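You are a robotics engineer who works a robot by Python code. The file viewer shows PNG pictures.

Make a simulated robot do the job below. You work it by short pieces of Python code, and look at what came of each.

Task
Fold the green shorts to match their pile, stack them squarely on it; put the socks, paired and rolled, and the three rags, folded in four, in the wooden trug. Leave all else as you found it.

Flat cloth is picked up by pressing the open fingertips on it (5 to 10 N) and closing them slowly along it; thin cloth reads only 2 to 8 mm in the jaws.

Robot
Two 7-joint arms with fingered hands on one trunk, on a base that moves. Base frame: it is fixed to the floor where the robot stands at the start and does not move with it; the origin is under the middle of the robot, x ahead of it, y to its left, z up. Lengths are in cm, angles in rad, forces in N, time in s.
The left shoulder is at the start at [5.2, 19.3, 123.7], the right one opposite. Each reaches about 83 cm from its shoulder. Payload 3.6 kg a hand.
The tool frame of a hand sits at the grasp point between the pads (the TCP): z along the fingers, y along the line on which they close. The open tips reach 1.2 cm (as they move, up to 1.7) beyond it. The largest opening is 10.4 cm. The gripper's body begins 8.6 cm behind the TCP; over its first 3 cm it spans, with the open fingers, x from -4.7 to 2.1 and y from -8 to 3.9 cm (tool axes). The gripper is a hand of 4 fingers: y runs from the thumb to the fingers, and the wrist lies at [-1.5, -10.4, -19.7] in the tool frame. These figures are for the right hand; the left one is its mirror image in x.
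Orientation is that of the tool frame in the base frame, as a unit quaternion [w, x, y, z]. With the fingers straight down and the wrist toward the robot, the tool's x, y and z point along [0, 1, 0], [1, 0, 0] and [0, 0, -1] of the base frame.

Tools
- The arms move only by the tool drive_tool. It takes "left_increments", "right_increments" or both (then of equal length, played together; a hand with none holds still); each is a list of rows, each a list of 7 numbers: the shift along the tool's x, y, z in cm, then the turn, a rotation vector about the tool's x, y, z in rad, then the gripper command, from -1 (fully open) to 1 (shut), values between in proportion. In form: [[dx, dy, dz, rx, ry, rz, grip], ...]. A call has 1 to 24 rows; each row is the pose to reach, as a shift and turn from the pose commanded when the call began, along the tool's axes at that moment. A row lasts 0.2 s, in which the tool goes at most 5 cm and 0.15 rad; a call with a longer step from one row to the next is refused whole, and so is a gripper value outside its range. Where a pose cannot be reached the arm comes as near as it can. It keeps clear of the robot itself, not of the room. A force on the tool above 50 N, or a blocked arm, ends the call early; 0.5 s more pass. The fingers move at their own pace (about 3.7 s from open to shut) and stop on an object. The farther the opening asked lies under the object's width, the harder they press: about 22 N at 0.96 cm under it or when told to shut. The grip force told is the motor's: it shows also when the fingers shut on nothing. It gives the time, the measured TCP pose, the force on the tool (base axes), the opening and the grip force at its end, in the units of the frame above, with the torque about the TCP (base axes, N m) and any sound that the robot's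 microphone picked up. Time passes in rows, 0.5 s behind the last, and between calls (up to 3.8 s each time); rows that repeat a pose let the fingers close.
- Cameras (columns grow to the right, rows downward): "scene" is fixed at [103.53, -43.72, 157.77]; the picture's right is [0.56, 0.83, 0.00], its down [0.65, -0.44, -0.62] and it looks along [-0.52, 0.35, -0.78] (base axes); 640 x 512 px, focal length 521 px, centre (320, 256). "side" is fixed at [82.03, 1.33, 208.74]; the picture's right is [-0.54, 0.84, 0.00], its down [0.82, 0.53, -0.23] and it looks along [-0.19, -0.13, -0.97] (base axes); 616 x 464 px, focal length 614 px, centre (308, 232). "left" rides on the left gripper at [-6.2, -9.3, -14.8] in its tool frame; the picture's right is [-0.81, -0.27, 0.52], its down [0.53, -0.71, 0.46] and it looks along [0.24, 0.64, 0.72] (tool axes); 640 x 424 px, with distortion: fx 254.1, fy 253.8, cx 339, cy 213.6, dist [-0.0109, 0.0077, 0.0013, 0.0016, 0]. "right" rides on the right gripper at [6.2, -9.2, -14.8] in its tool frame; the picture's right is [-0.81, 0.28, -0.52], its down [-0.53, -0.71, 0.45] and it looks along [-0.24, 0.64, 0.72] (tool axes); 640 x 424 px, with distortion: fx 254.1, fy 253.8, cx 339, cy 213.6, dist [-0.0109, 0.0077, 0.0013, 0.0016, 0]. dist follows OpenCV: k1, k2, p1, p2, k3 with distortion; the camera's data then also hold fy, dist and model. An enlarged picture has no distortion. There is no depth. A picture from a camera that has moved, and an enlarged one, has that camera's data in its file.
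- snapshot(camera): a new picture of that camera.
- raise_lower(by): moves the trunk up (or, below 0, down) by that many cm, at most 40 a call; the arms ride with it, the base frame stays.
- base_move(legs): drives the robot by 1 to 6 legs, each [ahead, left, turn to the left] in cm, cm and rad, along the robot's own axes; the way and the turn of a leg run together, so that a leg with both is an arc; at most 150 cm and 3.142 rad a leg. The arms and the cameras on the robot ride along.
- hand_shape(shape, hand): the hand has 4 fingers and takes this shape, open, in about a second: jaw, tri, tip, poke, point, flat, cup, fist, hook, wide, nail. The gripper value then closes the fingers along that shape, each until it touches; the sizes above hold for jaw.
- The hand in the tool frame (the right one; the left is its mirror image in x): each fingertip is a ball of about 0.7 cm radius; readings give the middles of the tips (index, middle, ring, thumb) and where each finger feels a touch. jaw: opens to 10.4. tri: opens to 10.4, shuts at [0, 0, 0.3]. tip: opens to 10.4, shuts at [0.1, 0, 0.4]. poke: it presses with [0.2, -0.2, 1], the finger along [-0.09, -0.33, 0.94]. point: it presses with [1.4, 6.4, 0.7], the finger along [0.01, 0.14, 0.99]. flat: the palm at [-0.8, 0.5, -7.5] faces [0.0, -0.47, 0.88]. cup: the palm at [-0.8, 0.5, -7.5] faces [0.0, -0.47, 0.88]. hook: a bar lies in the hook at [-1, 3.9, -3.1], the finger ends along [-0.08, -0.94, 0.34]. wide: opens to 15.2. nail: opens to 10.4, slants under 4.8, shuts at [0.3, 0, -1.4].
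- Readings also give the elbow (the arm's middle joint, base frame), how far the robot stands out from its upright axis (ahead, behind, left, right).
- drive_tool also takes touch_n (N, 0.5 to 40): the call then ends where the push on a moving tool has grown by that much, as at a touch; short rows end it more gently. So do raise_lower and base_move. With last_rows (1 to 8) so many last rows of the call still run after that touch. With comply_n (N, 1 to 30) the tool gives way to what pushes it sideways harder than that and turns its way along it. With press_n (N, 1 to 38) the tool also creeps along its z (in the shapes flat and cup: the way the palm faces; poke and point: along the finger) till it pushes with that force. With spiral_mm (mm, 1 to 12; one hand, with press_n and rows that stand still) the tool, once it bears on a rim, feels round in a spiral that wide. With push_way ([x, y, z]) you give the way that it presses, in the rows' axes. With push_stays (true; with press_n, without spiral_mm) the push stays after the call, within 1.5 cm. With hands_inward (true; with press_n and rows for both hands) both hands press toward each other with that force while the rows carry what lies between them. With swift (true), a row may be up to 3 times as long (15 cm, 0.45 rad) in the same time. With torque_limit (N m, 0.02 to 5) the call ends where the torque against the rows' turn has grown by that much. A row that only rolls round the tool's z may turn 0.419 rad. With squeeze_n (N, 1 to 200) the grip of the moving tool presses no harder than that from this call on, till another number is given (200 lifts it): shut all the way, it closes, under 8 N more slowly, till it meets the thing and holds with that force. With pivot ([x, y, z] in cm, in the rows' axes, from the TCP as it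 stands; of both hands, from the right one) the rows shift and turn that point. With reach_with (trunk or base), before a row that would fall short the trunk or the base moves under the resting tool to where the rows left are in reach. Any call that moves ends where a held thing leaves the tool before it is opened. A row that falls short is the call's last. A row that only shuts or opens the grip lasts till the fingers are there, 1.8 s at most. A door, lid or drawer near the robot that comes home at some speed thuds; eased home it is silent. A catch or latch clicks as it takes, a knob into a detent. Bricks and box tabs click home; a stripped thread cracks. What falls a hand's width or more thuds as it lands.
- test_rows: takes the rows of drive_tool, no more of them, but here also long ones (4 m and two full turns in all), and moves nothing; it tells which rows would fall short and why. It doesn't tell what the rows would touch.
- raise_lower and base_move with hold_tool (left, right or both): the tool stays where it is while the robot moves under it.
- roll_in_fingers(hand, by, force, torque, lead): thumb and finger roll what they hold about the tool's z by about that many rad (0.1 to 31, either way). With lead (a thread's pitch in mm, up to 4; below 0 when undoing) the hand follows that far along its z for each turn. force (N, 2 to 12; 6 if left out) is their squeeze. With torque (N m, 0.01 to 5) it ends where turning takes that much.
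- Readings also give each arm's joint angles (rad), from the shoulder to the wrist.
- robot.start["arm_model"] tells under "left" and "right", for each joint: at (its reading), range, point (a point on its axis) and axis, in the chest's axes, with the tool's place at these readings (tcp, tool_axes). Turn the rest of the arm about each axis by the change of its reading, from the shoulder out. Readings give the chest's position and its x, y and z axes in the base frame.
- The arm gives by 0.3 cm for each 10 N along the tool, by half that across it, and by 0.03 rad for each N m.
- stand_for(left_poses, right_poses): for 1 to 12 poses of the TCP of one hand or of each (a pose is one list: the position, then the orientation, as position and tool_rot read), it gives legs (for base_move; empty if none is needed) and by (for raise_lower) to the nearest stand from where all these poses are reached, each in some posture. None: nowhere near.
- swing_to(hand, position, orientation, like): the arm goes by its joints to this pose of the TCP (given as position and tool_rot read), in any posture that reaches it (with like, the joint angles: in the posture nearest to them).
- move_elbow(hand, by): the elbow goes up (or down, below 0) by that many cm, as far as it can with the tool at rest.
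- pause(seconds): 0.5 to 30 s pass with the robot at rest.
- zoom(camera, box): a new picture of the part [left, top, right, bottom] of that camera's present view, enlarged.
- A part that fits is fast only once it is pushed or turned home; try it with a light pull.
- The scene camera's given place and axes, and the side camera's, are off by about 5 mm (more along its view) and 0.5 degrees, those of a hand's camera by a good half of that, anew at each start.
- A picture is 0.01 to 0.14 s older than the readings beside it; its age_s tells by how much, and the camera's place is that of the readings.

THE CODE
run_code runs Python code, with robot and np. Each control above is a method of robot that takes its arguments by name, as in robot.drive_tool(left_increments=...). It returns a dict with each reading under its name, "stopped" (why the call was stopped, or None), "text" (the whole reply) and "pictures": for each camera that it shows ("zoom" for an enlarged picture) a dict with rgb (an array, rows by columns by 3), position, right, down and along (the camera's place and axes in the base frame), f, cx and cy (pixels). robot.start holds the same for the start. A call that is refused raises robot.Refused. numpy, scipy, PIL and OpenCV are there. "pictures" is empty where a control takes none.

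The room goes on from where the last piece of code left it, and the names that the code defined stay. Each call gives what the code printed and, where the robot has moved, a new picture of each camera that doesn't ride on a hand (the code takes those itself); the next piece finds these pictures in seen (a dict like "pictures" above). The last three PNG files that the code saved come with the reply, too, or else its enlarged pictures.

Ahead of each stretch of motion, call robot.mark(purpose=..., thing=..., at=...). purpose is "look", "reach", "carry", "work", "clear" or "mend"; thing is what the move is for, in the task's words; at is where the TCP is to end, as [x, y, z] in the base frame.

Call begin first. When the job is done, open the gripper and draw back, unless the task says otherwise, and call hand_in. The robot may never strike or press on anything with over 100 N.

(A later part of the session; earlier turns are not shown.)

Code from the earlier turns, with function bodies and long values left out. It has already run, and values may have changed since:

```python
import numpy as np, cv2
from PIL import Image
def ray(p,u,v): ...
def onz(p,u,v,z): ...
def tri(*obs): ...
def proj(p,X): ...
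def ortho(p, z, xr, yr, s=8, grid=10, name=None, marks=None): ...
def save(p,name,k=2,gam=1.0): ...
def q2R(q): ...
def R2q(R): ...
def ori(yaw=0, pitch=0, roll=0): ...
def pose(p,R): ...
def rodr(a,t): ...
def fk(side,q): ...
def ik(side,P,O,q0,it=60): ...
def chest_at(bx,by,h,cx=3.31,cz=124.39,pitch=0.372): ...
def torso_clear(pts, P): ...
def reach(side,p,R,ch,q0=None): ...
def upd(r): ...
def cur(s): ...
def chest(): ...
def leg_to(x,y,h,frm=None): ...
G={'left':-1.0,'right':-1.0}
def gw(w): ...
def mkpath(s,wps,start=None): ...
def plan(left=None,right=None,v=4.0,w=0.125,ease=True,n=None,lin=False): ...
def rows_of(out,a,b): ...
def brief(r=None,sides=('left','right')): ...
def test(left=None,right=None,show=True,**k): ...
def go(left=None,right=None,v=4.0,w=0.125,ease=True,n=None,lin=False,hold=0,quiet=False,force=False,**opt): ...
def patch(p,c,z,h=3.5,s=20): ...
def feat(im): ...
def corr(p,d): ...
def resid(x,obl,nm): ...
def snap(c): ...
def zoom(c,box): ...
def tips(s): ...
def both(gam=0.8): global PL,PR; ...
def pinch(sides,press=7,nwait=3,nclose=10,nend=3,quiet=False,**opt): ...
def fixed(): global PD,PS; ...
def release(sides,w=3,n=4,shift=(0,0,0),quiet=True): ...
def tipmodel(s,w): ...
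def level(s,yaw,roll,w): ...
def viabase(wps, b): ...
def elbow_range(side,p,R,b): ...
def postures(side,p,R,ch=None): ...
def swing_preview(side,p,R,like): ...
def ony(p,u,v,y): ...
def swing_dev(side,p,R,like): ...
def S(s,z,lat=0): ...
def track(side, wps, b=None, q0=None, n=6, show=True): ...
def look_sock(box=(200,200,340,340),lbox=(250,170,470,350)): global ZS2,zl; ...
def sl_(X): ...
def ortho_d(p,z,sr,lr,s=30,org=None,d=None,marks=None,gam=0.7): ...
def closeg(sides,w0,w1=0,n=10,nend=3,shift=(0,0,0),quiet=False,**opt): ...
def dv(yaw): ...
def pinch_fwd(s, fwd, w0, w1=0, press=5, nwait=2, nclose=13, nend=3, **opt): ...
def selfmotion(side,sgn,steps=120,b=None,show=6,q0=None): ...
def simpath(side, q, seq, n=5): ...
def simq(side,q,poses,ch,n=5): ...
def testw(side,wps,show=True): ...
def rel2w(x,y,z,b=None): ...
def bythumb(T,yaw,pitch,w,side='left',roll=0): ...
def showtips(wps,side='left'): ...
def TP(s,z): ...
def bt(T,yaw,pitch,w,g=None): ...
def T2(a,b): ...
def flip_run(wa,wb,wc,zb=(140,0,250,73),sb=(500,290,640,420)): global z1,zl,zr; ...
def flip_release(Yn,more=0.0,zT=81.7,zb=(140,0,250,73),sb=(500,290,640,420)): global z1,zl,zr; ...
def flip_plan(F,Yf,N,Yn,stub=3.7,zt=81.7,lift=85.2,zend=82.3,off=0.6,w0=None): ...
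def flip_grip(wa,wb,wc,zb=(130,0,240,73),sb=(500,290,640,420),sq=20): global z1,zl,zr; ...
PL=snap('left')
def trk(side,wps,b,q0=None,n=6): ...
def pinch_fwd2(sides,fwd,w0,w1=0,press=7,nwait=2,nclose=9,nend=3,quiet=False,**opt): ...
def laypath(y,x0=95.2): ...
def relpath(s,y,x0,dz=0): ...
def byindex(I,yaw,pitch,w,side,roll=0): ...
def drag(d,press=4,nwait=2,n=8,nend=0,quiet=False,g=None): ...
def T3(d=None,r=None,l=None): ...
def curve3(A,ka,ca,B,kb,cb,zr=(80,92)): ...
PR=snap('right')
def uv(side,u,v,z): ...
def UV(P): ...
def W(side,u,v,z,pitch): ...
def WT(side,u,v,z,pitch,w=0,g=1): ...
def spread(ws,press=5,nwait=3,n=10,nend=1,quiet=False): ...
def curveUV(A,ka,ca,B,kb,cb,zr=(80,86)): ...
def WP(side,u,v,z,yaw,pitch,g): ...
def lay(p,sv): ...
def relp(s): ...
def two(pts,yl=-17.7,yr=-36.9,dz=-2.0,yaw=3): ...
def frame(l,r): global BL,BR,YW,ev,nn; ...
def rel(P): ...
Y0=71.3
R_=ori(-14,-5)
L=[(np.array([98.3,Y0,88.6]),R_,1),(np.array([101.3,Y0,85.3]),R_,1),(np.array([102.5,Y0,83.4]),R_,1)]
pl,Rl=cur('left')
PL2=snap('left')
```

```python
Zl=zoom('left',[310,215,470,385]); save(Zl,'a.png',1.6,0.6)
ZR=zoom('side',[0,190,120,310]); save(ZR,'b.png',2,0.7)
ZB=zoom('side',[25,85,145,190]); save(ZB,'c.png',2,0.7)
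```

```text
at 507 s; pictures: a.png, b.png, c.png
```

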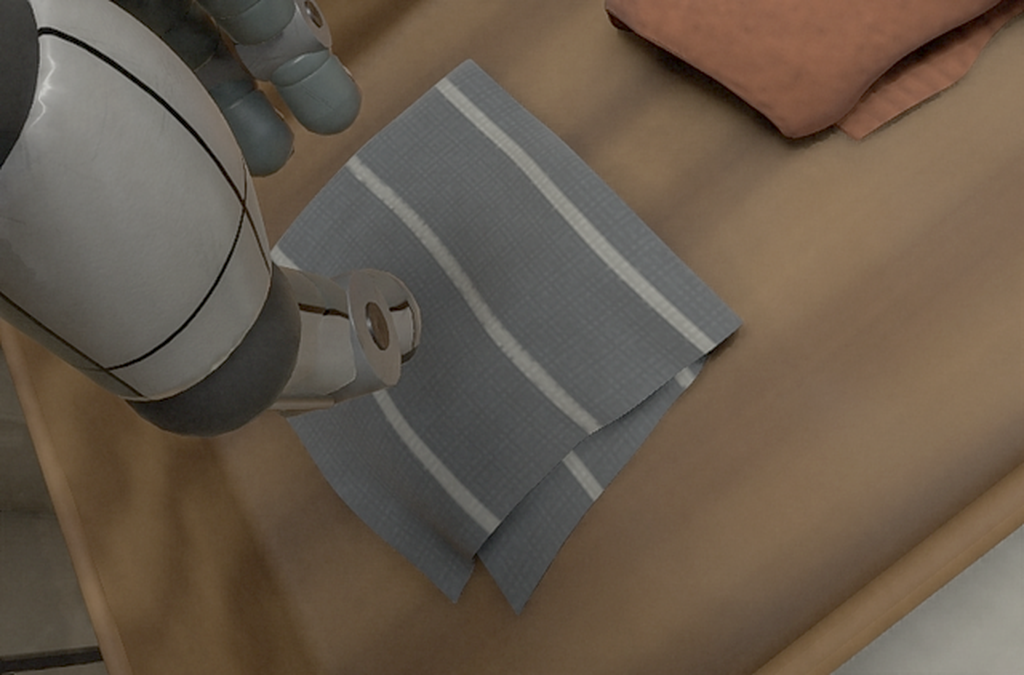

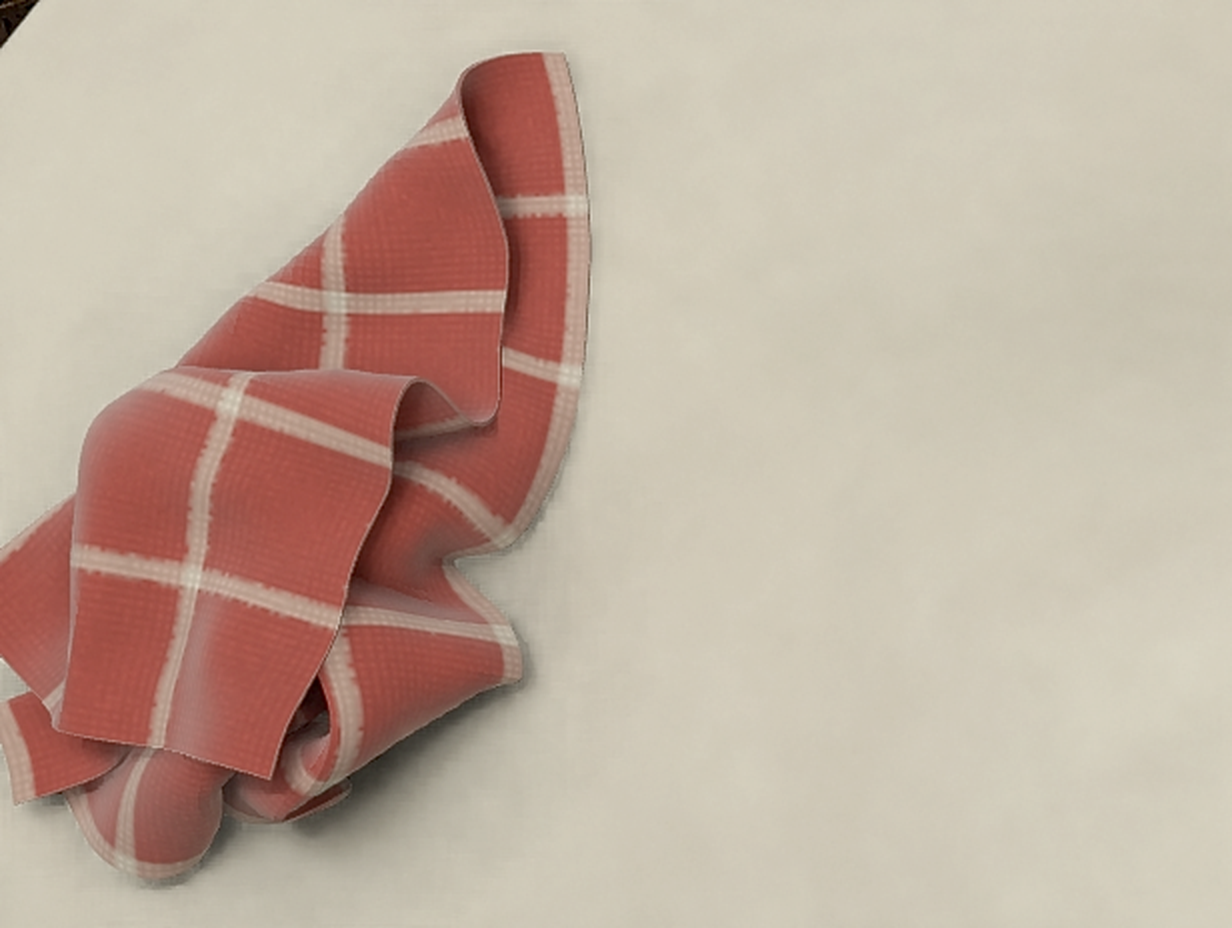

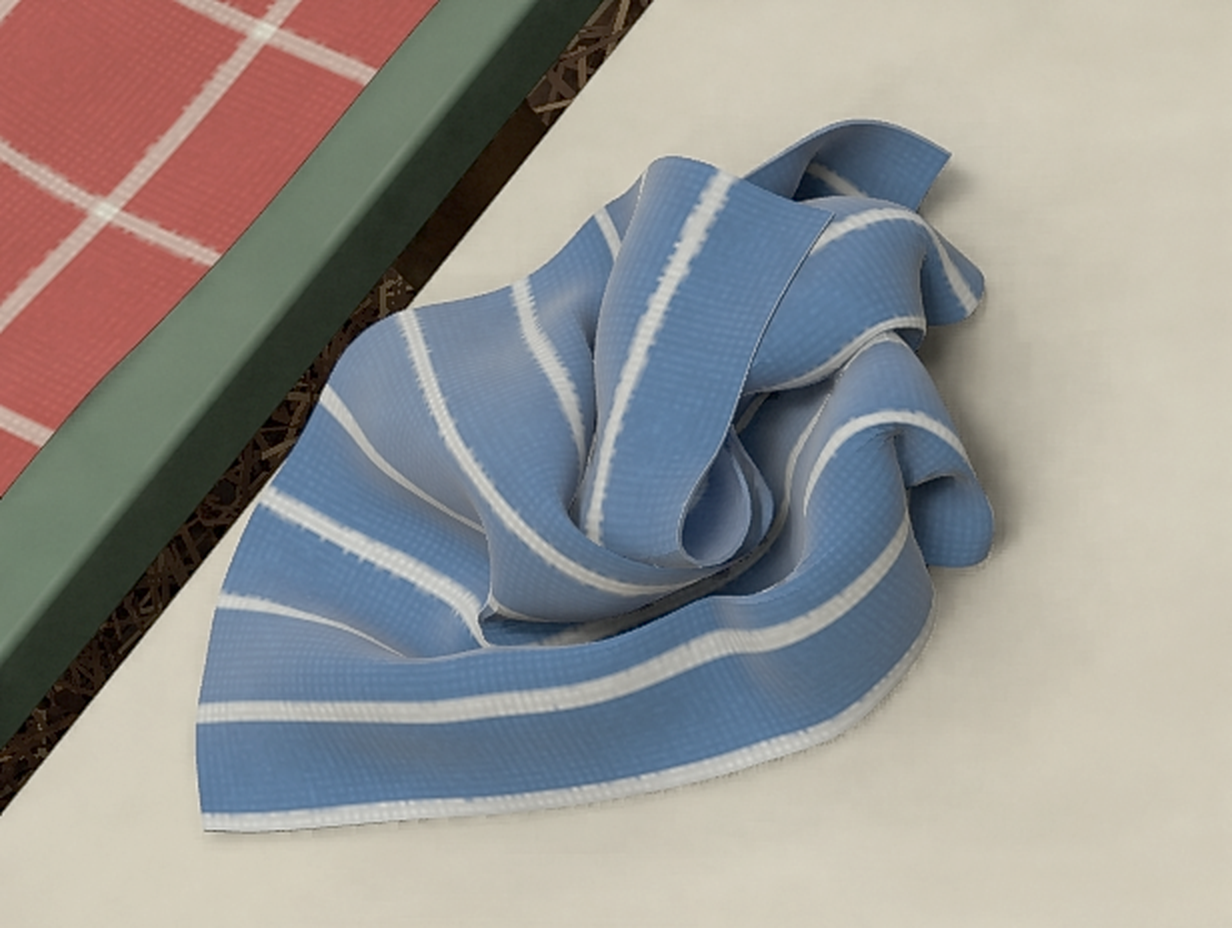

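```python
for nme,(u,v),z in [('c1',(565,53),80.3),('c2',(272,778),84),('c2e',(338,620),84.5),('c2f',(55,730),84.5),('arch',(410,380),85.5)]:
    k=1232/ZR['rgb'].shape[1]; print(nme,onz(ZR,u/k,v/k,z).round(1))
robot.mark(purpose='clear',thing='grey rag',at=[88,50,100])
r=go([(np.array([88,50,100.]),ori(-5,0),gw(3.5))],v=4)
PL=snap('left'); save(PL,'a.png',2,0.7)
u,v,_=proj(PL,np.array([97,70,82.])); print(u,v)
Zl=zoom('left',[u-60,v-50,u+60,v+50]); save(Zl,'b.png',2,0.6)
```

```text
c1 [ 78.1 -61.3  80.3]
c2 [ 98.1 -53.6  84. ]
c2e [ 93.8 -54.6  84.5]
c2f [100.1 -59.   84.5]
arch [ 87.6 -56.6  85.5]
>> left joints allow a turn about the tool's z of: [3.665, -2.094]
>> stops so far: 1
left [ 88.03  49.94 100.02] z [ 0.01 -0.   -1.  ] y [ 1.   -0.08  0.01] F [0.4, 0.4, 0.1] w 3.47 ff 0.2 elb [65.0, 76.2, 109.4]
t 508.5 base [34.04, 42.14, -0.138] chest [37.52, 41.75, 124.61] pitch 0.367 [-46.6, 7.0]
281.52058752835575 324.9907573026361
at 508 s; pictures: scene, side, a.png, b.png
```

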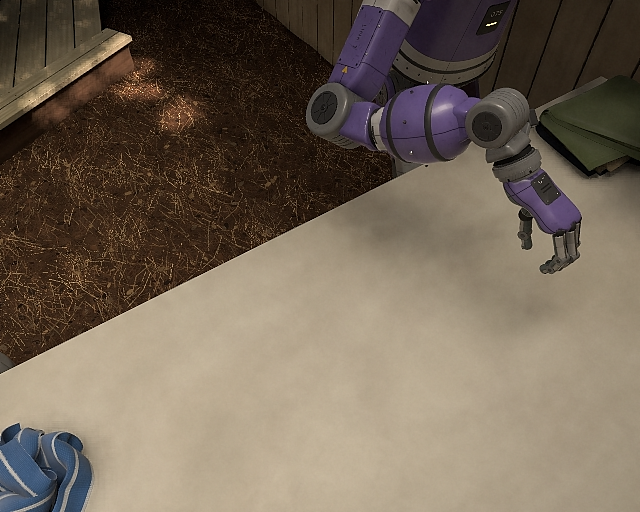

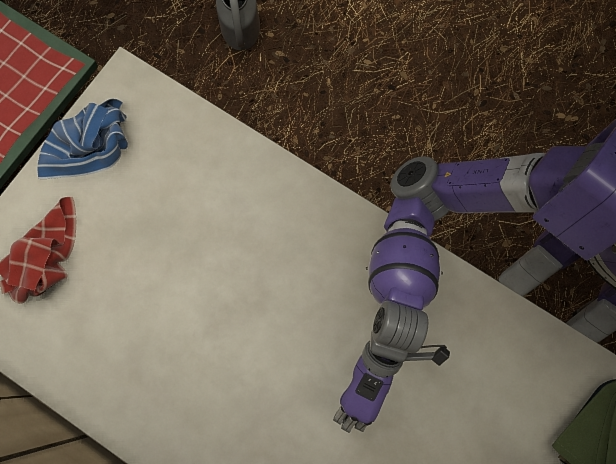

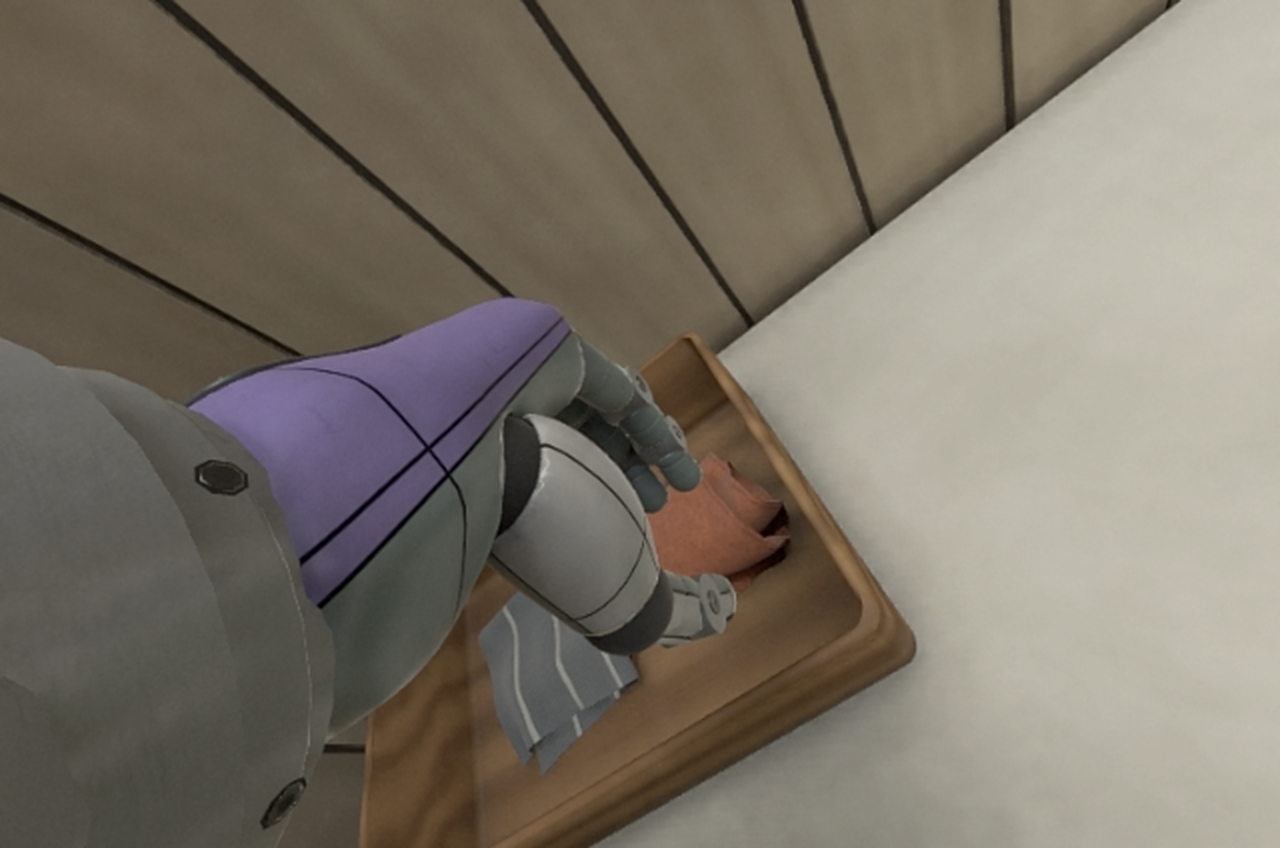

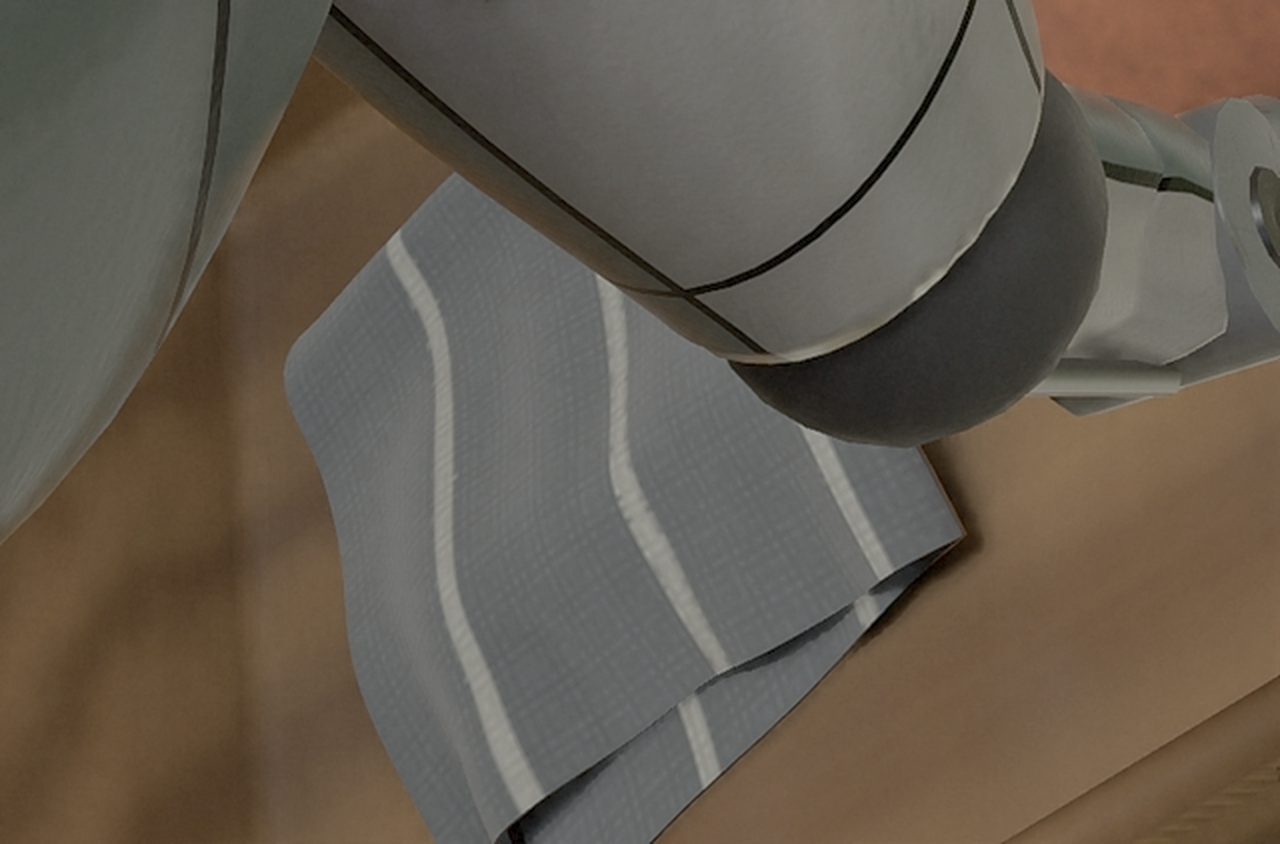

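```python
PL3=PL
def stripes(p,z=82,xr=(88,108),yr=(62,81),s=40,name=None):
    im=ortho(p,z,xr,yr,s=s,grid=0); 
    im=(255*(im/255.)**0.55).astype('u1')
    ov=im.copy()
    for x in np.arange(np.ceil(xr[0]/2)*2,xr[1],2):
        r=int(round((xr[1]-x)*s)); cv2.line(ov,(0,r),(im.shape[1],r),(0,255,255),1); cv2.putText(im,f"{x:g}",(2,r-2),0,0.45,(255,255,0),1)
    for y in np.arange(np.ceil(yr[0]/2)*2,yr[1],2):
        c=int(round((yr[1]-y)*s)); cv2.line(ov,(c,0),(c,im.shape[0]),(0,255,255),1); cv2.putText(im,f"{y:g}",(c+2,12),0,0.45,(255,255,0),1)
    return cv2.addWeighted(im,0.85,ov,0.15,0)
Zl3=zoom('left',[225,280,335,400])
a=stripes(PL2); b=stripes(Zl3)
Image.fromarray(np.hstack([a,b])).save('a.png'); save(Zl3,'b.png',2,0.55)
print(PL2['position'],Zl3['position'])
```

```text
[ 84.63837459  63.8737925  114.35922703] [ 78.38180725  44.58848065 114.81532837]
at 508 s; pictures: a.png, b.png
```

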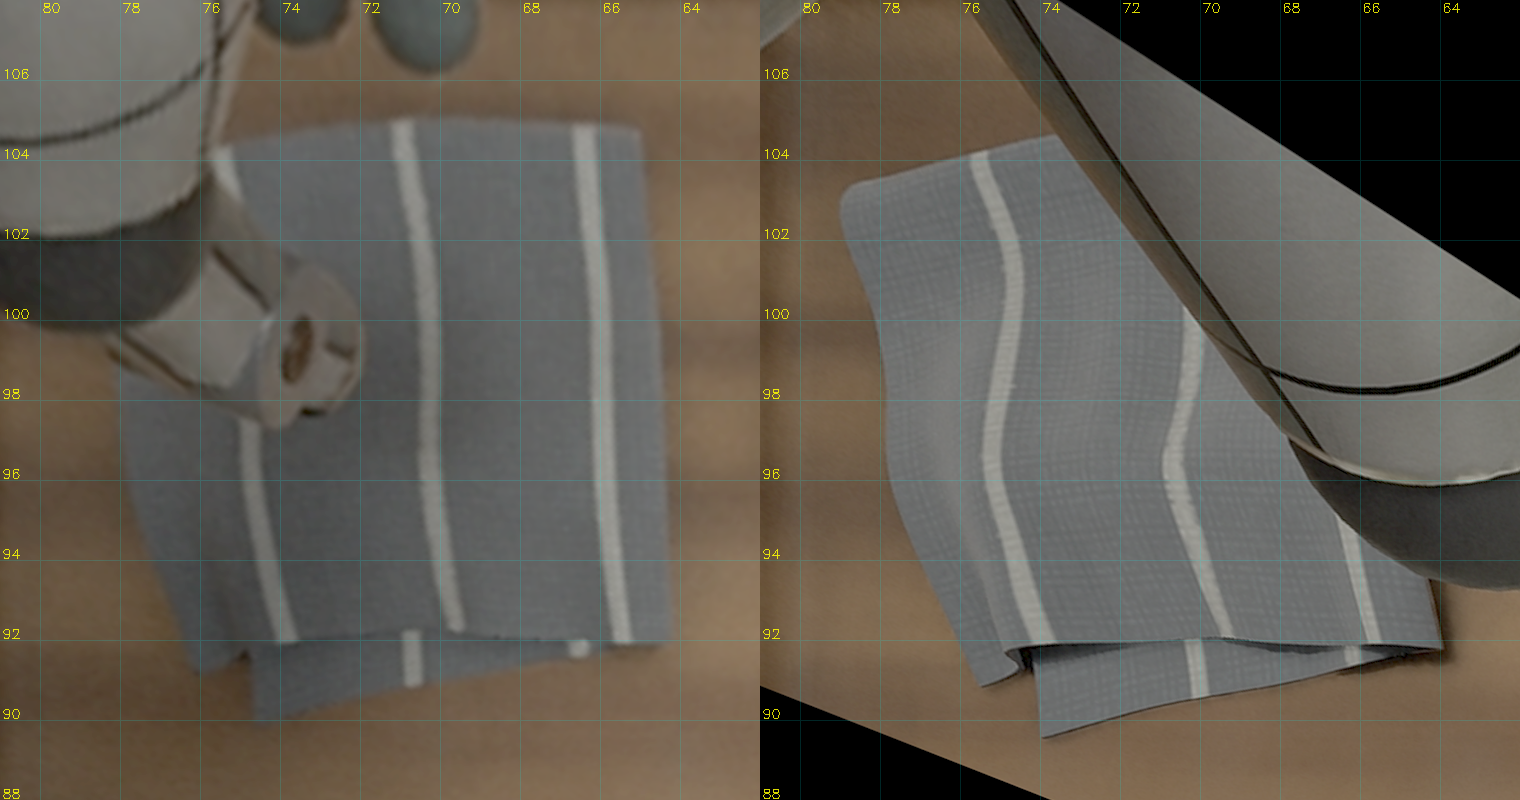

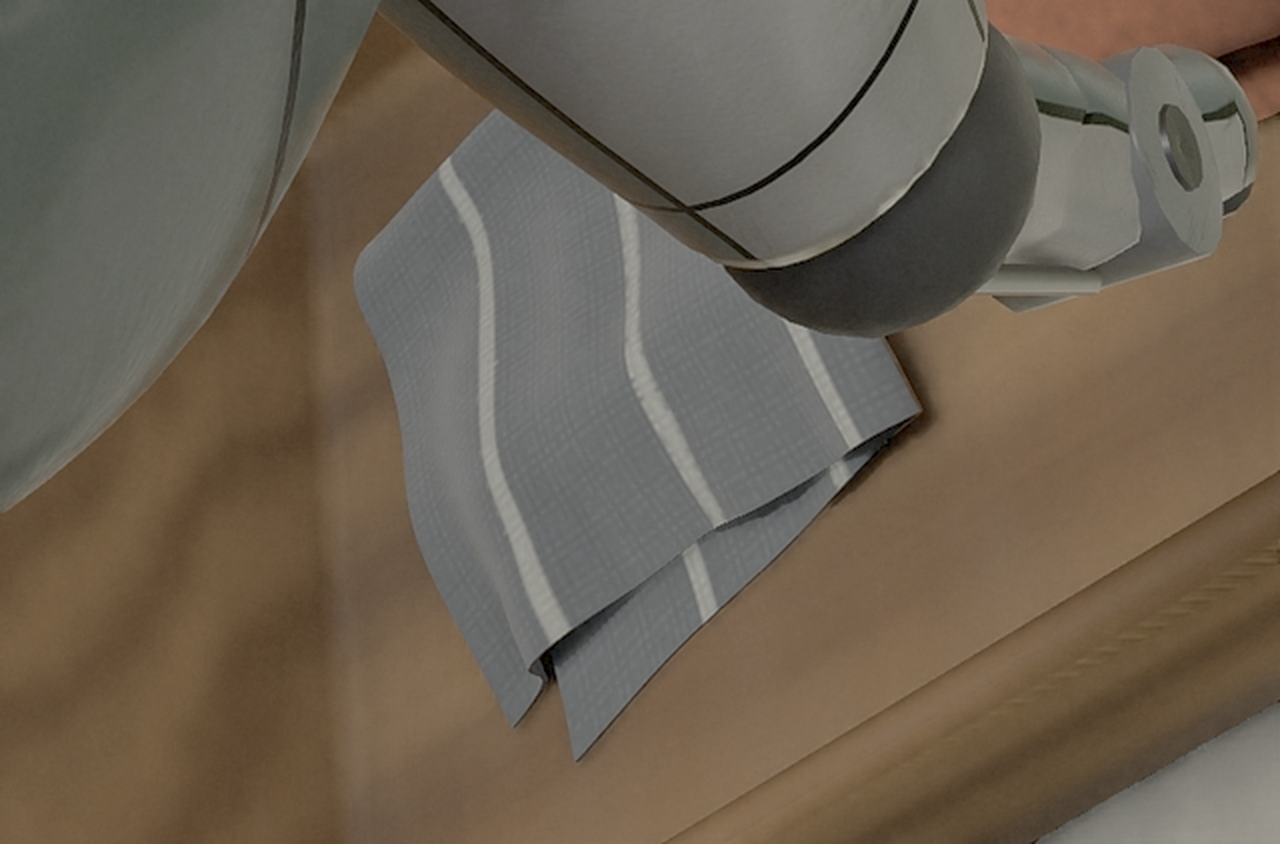

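```python
print('far-right top',tri((PL2,889/2,194/2),(PL3,688/2,341/2)))
print('far-right bottom',tri((PL2,905/2,275/2),(PL3,728/2,400/2)))
for u,v in [(880,196),(800,270),(700,362)]: print('rim',onz(PL2,u/2,v/2,90).round(1))
for u,v in [(890,288),(800,368),(720,440)]: print('base',onz(PL2,u/2,v/2,80.8).round(1))
Lw=[(np.array([97,66,97.]),ori(0,6),gw(3)),(np.array([102.5,71,90.]),ori(3,12),gw(3)),(np.array([103,71,84.]),ori(3,12),gw(3))]
q=track('left',Lw+[(np.array([101,71,82.]),ori(3,-4),0),(np.array([96,71,92.]),ori(0,-12),0),(np.array([90,71,97.]),ori(-10,-20),0),(np.array([95,71,93.]),ori(-10,-20),0),(np.array([102,71,83.]),ori(-10,-5),0)])
for P,y,p in [((92,44,98),55,0),((92,44,98),70,0),((94,46,97),60,10),((95,44,97),75,0)]:
    R=ori(y,p); print(P,y,p,'cam',(np.array(P)+R.apply([6.2,-9.2,-14.8])).round(0)); track('right',[(np.array(P,float),R,0)])
    cam=np.array(P)+R.apply([6.2,-9.2,-14.8])
    for T in [(90,68,81),(96,68,92),(102,66,81)]:
        d=R.inv().apply(np.array(T)-cam); x,y_,z=d@[-0.81,0.28,-0.52],d@[-0.53,-0.71,0.45],d@[-0.24,0.64,0.72]
        print('   ',T,round(2*(339+254*x/z)),round(2*(213.6+254*y_/z)))
```

```text
far-right top (array([108.21,  47.32,  89.64]), [0.16, 0.16])
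far-right bottom (array([107.7 ,  47.93,  82.4 ]), [0.03, 0.03])
rim [108.1  48.   90. ]
rim [108.1  54.7  90. ]
rim [108.3  63.3  90. ]
base [108.9  48.6  80.8]
base [109.1  57.8  80.8]
base [109.2  66.4  80.8]
[97. 66. 97.] err 0.0 [ 1.13  0.97 -0.73  1.71  0.69 -1.16  0.71] elb [ 60.  83. 111.] marg 0.81
[102.  71.  90.] err 0.0 [ 1.08  0.87 -0.74  1.36  0.57 -0.82  0.66] elb [ 61.  81. 109.] marg 1.15
[103.  71.  84.] err 0.0 [ 1.04  0.78 -0.76  1.19  0.52 -0.67  0.65] elb [ 61.  79. 107.] marg 1.15
[101.  71.  82.] err 0.0 [ 1.18  0.72 -0.83  1.    0.81 -0.88  0.4 ] elb [ 64.  77. 108.] marg 0.96
[96. 71. 92.] err 0.0 [ 1.24  0.91 -0.8   1.36  0.96 -1.26  0.42] elb [ 62.  81. 112.] marg 0.75
[90. 71. 97.] err 0.0 [ 1.28  1.03 -0.77  1.54  1.15 -1.48  0.31] elb [ 61.  84. 115.] marg 0.53
[95. 71. 93.] err 0.0 [ 1.34  0.86 -0.82  1.23  1.08 -1.39  0.16] elb [ 64.  80. 113.] marg 0.62
[102.  71.  83.] err 0.0 [ 1.25  0.68 -0.8   0.85  1.02 -0.87 -0.04] elb [ 65.  76. 109.] marg 0.81
(92, 44, 98) 55 0 cam [ 82.  40. 113.]
[92. 44. 98.] err 0.0 [ 1.36  0.02 -0.75  1.24  0.88 -1.36 -0.31] elb [ 64.  20. 109.] marg 0.42
    (90, 68, 81) 463 292
    (96, 68, 92) 595 202
    (102, 66, 81) 611 334
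(92, 44, 98) 70 0 cam [ 83.  37. 113.]
[92. 44. 98.] err 0.0 [ 1.43 -0.   -0.76  1.06  1.08 -1.38 -0.64] elb [ 65.  21. 111.] marg 0.4
    (90, 68, 81) 545 308
    (96, 68, 92) 676 244
    (102, 66, 81) 671 372
(94, 46, 97) 60 10 cam [ 83.  39. 110.]
[94. 46. 97.] err 0.0 [ 1.33  0.01 -0.73  1.14  1.01 -1.17 -0.52] elb [ 64.  20. 108.] marg 0.41
    (90, 68, 81) 436 348
    (96, 68, 92) 578 261
    (102, 66, 81) 588 399
(95, 44, 97) 75 0 cam [ 87.  37. 112.]
[95. 44. 97.] err 0.0 [ 1.56 -0.11 -0.75  0.68  1.17 -1.32 -0.92] elb [ 67.  24. 114.] marg 0.29
    (90, 68, 81) 539 293
    (96, 68, 92) 672 230
    (102, 66, 81) 666 368
at 508 s; pictures: none, as the robot has not moved
```

```python
pl,Rl=cur('left'); pr,Rr=cur('right')
A=bythumb((101.2,71,83.0),3,18,3)
Lw=[(np.array([96,64,98.]),ori(0,10),gw(3)),(A[0]+[-0.7,0,8],ori(3,18),gw(3)),A]
Rw=[(np.array([85,24,98.]),ori(22,7),gw(3.2)),(np.array([91,38,99.]),ori(44,5),gw(3.2)),(np.array([94,45,98.5]),ori(55,5),gw(3.2))]
robot.mark(purpose='mend',thing='grey rag, lower half tucked under',at=A[0].tolist())
r=go(Lw,Rw,v=3.5)
both(0.7); print(tips('left'))
u,v,_=proj(PR,np.array([98,70,83.])); Zr=zoom('right',[u-70,v-60,u+70,v+50]); save(Zr,'c.png',2,0.6)
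```

```text
>> left joints allow a turn about the tool's z of: [0.349, -1.745]
>> right joints allow a turn about the tool's z of: [1.92, -0.698]
>> stops so far: 1
left [103.32  71.15  83.88] z [ 0.3   0.02 -0.95] y [0.95 0.05 0.3 ] F [0.4, 0.5, 0.0] w 3.17 ff 0.1 elb [60.1, 79.1, 106.1]
right [93.95 45.06 98.5 ] z [ 0.05  0.07 -1.  ] y [0.57 0.82 0.08] F [0.2, -0.2, -0.3] w 3.24 ff 0.1 elb [64.4, 20.1, 109.2]
t 511.6 base [34.04, 42.14, -0.138] chest [37.55, 41.75, 124.55] pitch 0.369 [-46.6, 7.0]
[[105.57  70.67  84.16]
 [105.51  72.4   84.12]
 [105.36  74.07  84.52]
 [101.19  70.9   82.89]]
at 512 s; pictures: scene, side, a.png, b.png, c.png
```

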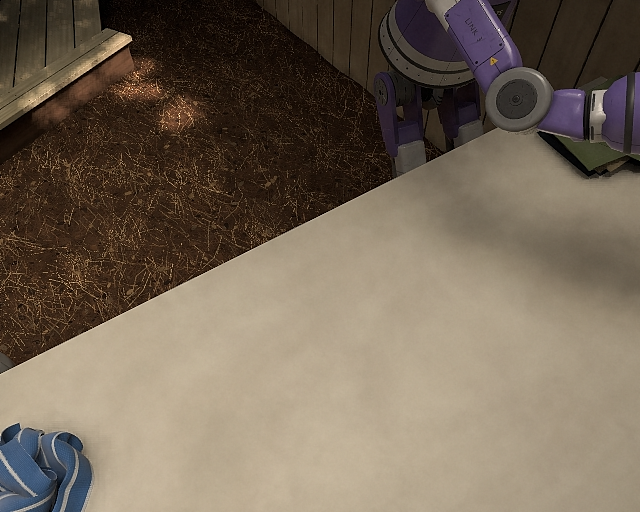

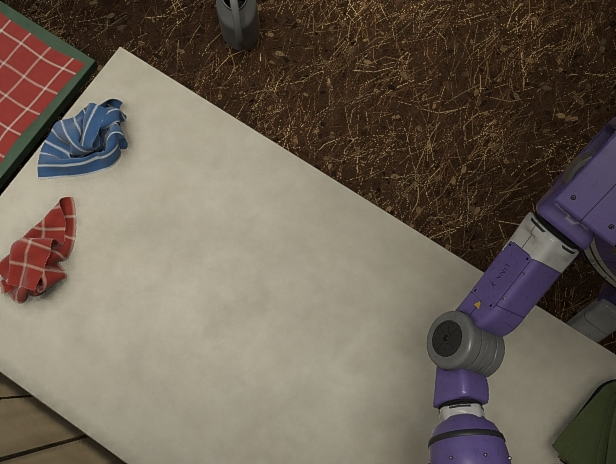

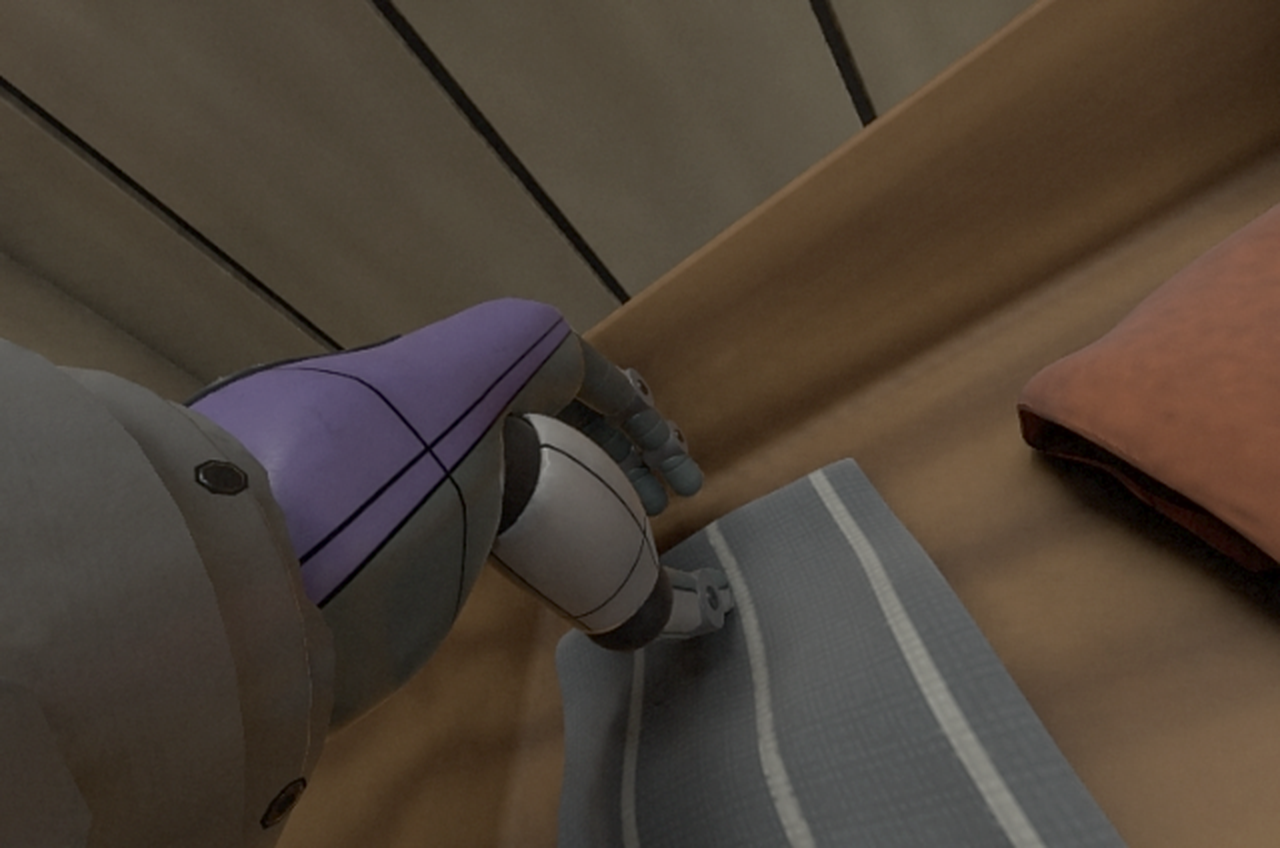

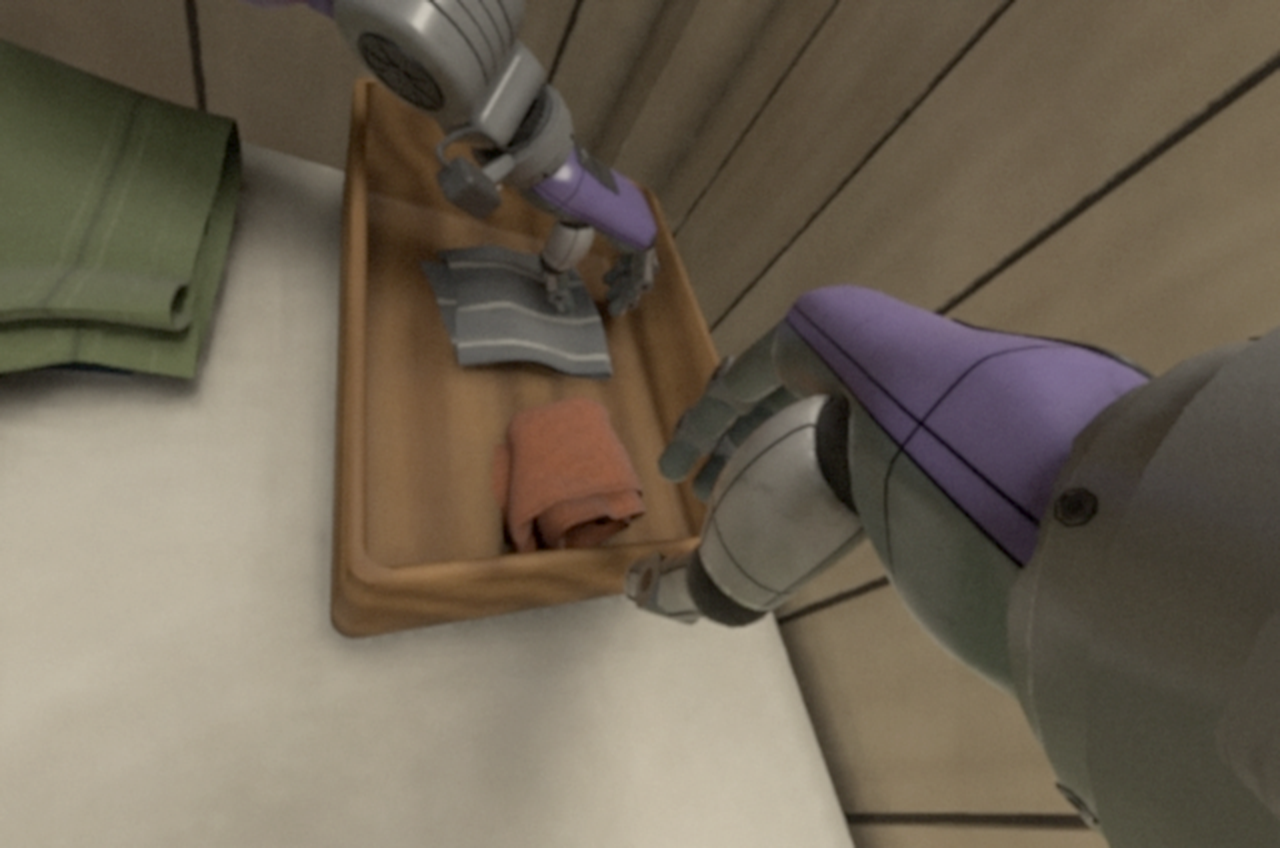

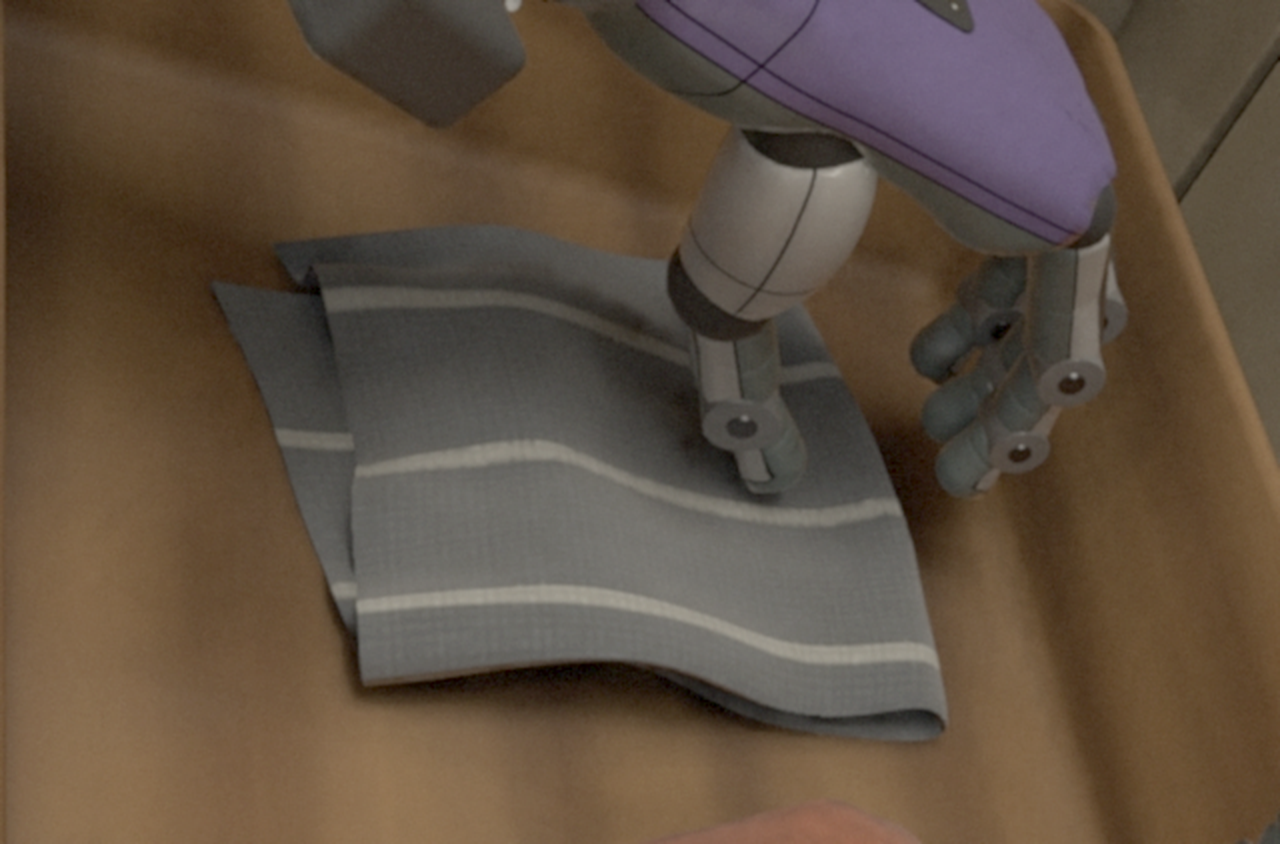

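```python
def presspath(side,wps,press=5,nwait=3,n=8,nend=0):
    out=plan(**{side:wps},n=n,ease=False); rows=out[side][0].tolist()
    rows=[[0,0,0,0,0,0,G[side]]]*nwait+rows+[rows[-1]]*nend
    r=upd(robot.drive_tool(**{side+'_increments':rows},press_n=press)); G[side]=rows[-1][6]; brief(r,(side,)); return r
T=tips('left')[3]
wps=[bythumb((T[0]-1.5,71,T[2]),3,8,3.1),bythumb((T[0]-3.0,71,T[2]),3,-3,3.3)]
robot.mark(purpose='mend',thing='grey rag, regrip at the fold',at=wps[-1][0].tolist())
r=presspath('left',wps,press=5,nwait=3,n=8)
both(0.7); print(tips('left'))
u,v,_=proj(PR,np.array([96,70,83.])); Zr=zoom('right',[u-70,v-60,u+70,v+50]); save(Zr,'b.png',2,0.6)
```

```text
>> left_touch: [[-0.99, 2.45, 1.21], -, -, -]
>> left joints allow a turn about the tool's z of: [0.698, -1.222]
>> stops so far: 1
left [100.94  71.03  81.98] z [-0.05 -0.   -1.  ] y [ 1.    0.05 -0.05] F [1.1, 0.7, 3.3] w 3.35 ff 0.2 elb [63.6, 77.3, 108.4]
t 514.3 base [34.04, 42.14, -0.138] chest [37.53, 41.74, 124.55] pitch 0.368 [-46.6, 7.0]
[[103.35  70.55  81.48]
 [103.13  72.2   81.5 ]
 [103.17  73.95  81.9 ]
 [ 98.22  70.91  81.73]]
at 514 s; pictures: scene, side, a.png, b.png
```

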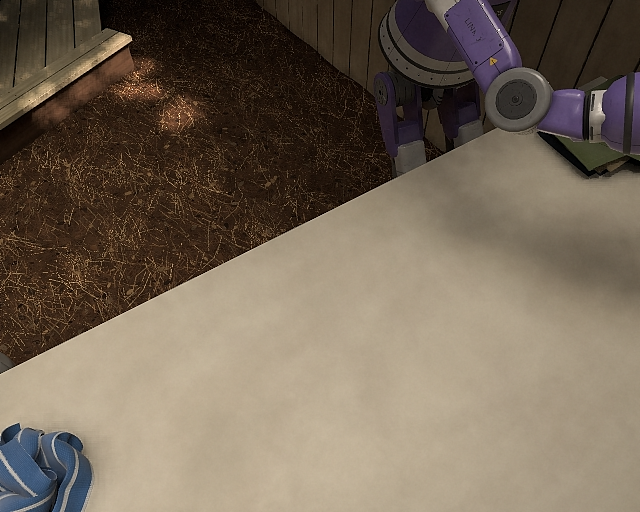

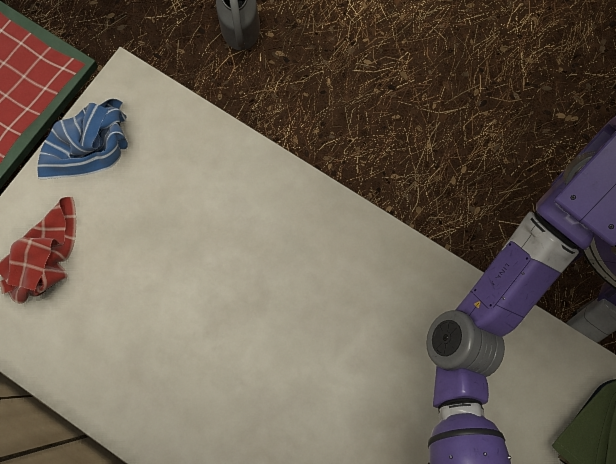

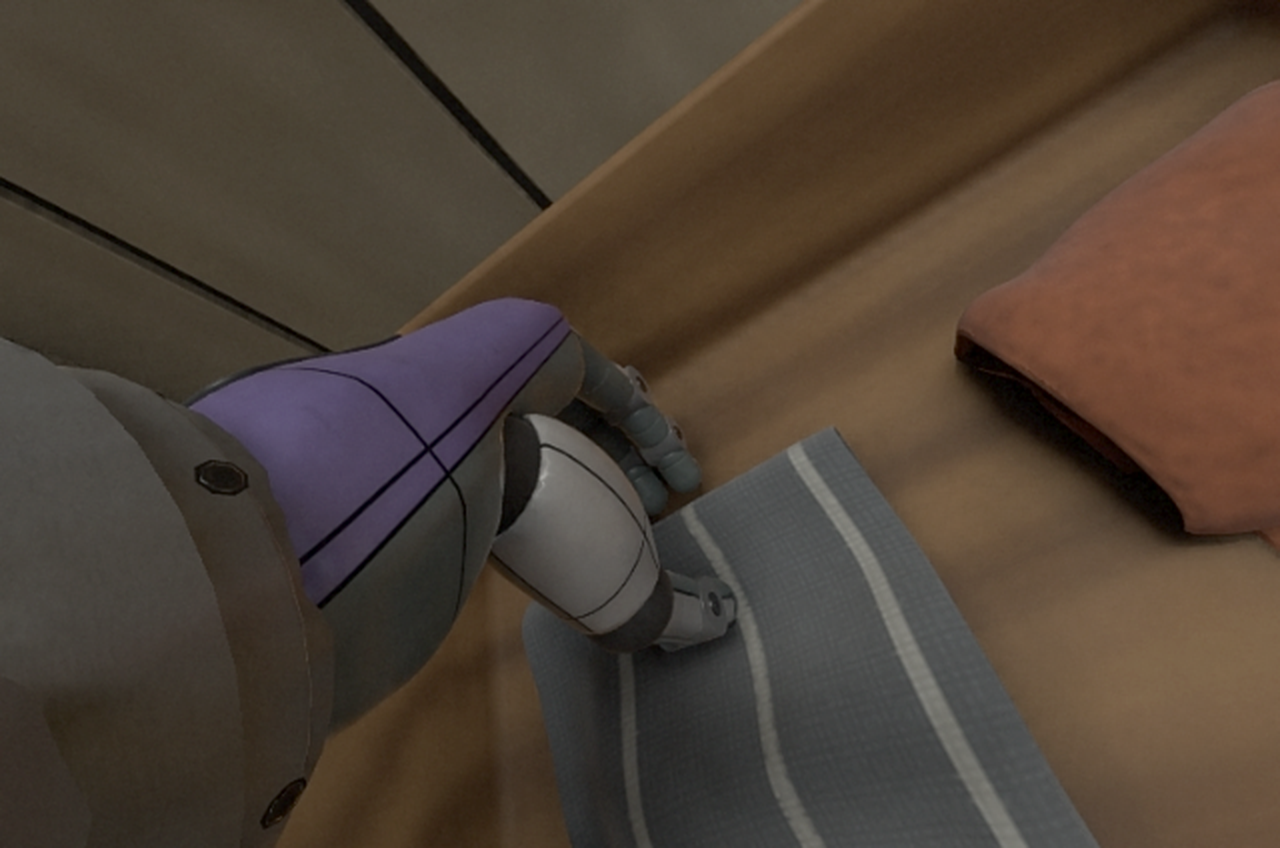

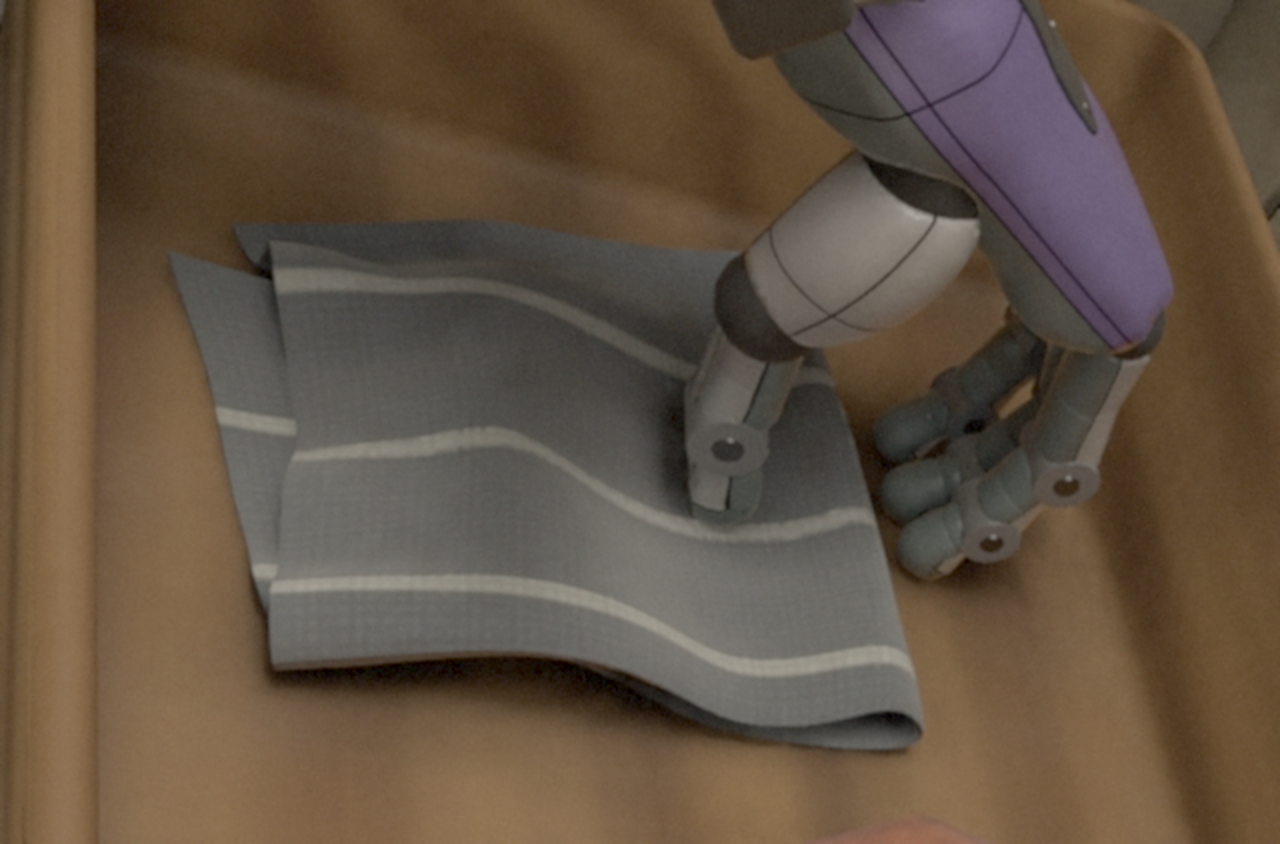

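```python
r=pinch(['left'],press=7,nwait=1,nclose=9,nend=3)
both(0.7); print(tips('left'))
u,v,_=proj(PR,np.array([96,70,83.])); Zr=zoom('right',[u-70,v-60,u+70,v+50]); save(Zr,'b.png',2,0.6)
```

```text
>> left_mean force: [0.25, 0.35, 6.5]
>> left_touch: [[-0.76, 1.11, 1.07], -, -, -]
>> right_mean force: [0.25, -0.25, -0.19]
>> left joints allow a turn about the tool's z of: [0.698, -1.222]
>> stops so far: 1
left [100.96  70.93  81.84] z [-0.04 -0.01 -1.  ] y [ 1.    0.05 -0.04] F [-0.3, -0.8, 7.3] w 0.7 ff 21.9 elb [63.6, 77.2, 108.3]
t 517.6 base [34.04, 42.14, -0.138] chest [37.48, 41.7, 124.55] pitch 0.368 [-46.6, 7.0]
[[101.99  70.58  81.4 ]
 [101.73  72.09  81.51]
 [101.42  73.77  81.81]
 [100.45  70.76  81.79]]
at 518 s; pictures: scene, side, a.png, b.png
```

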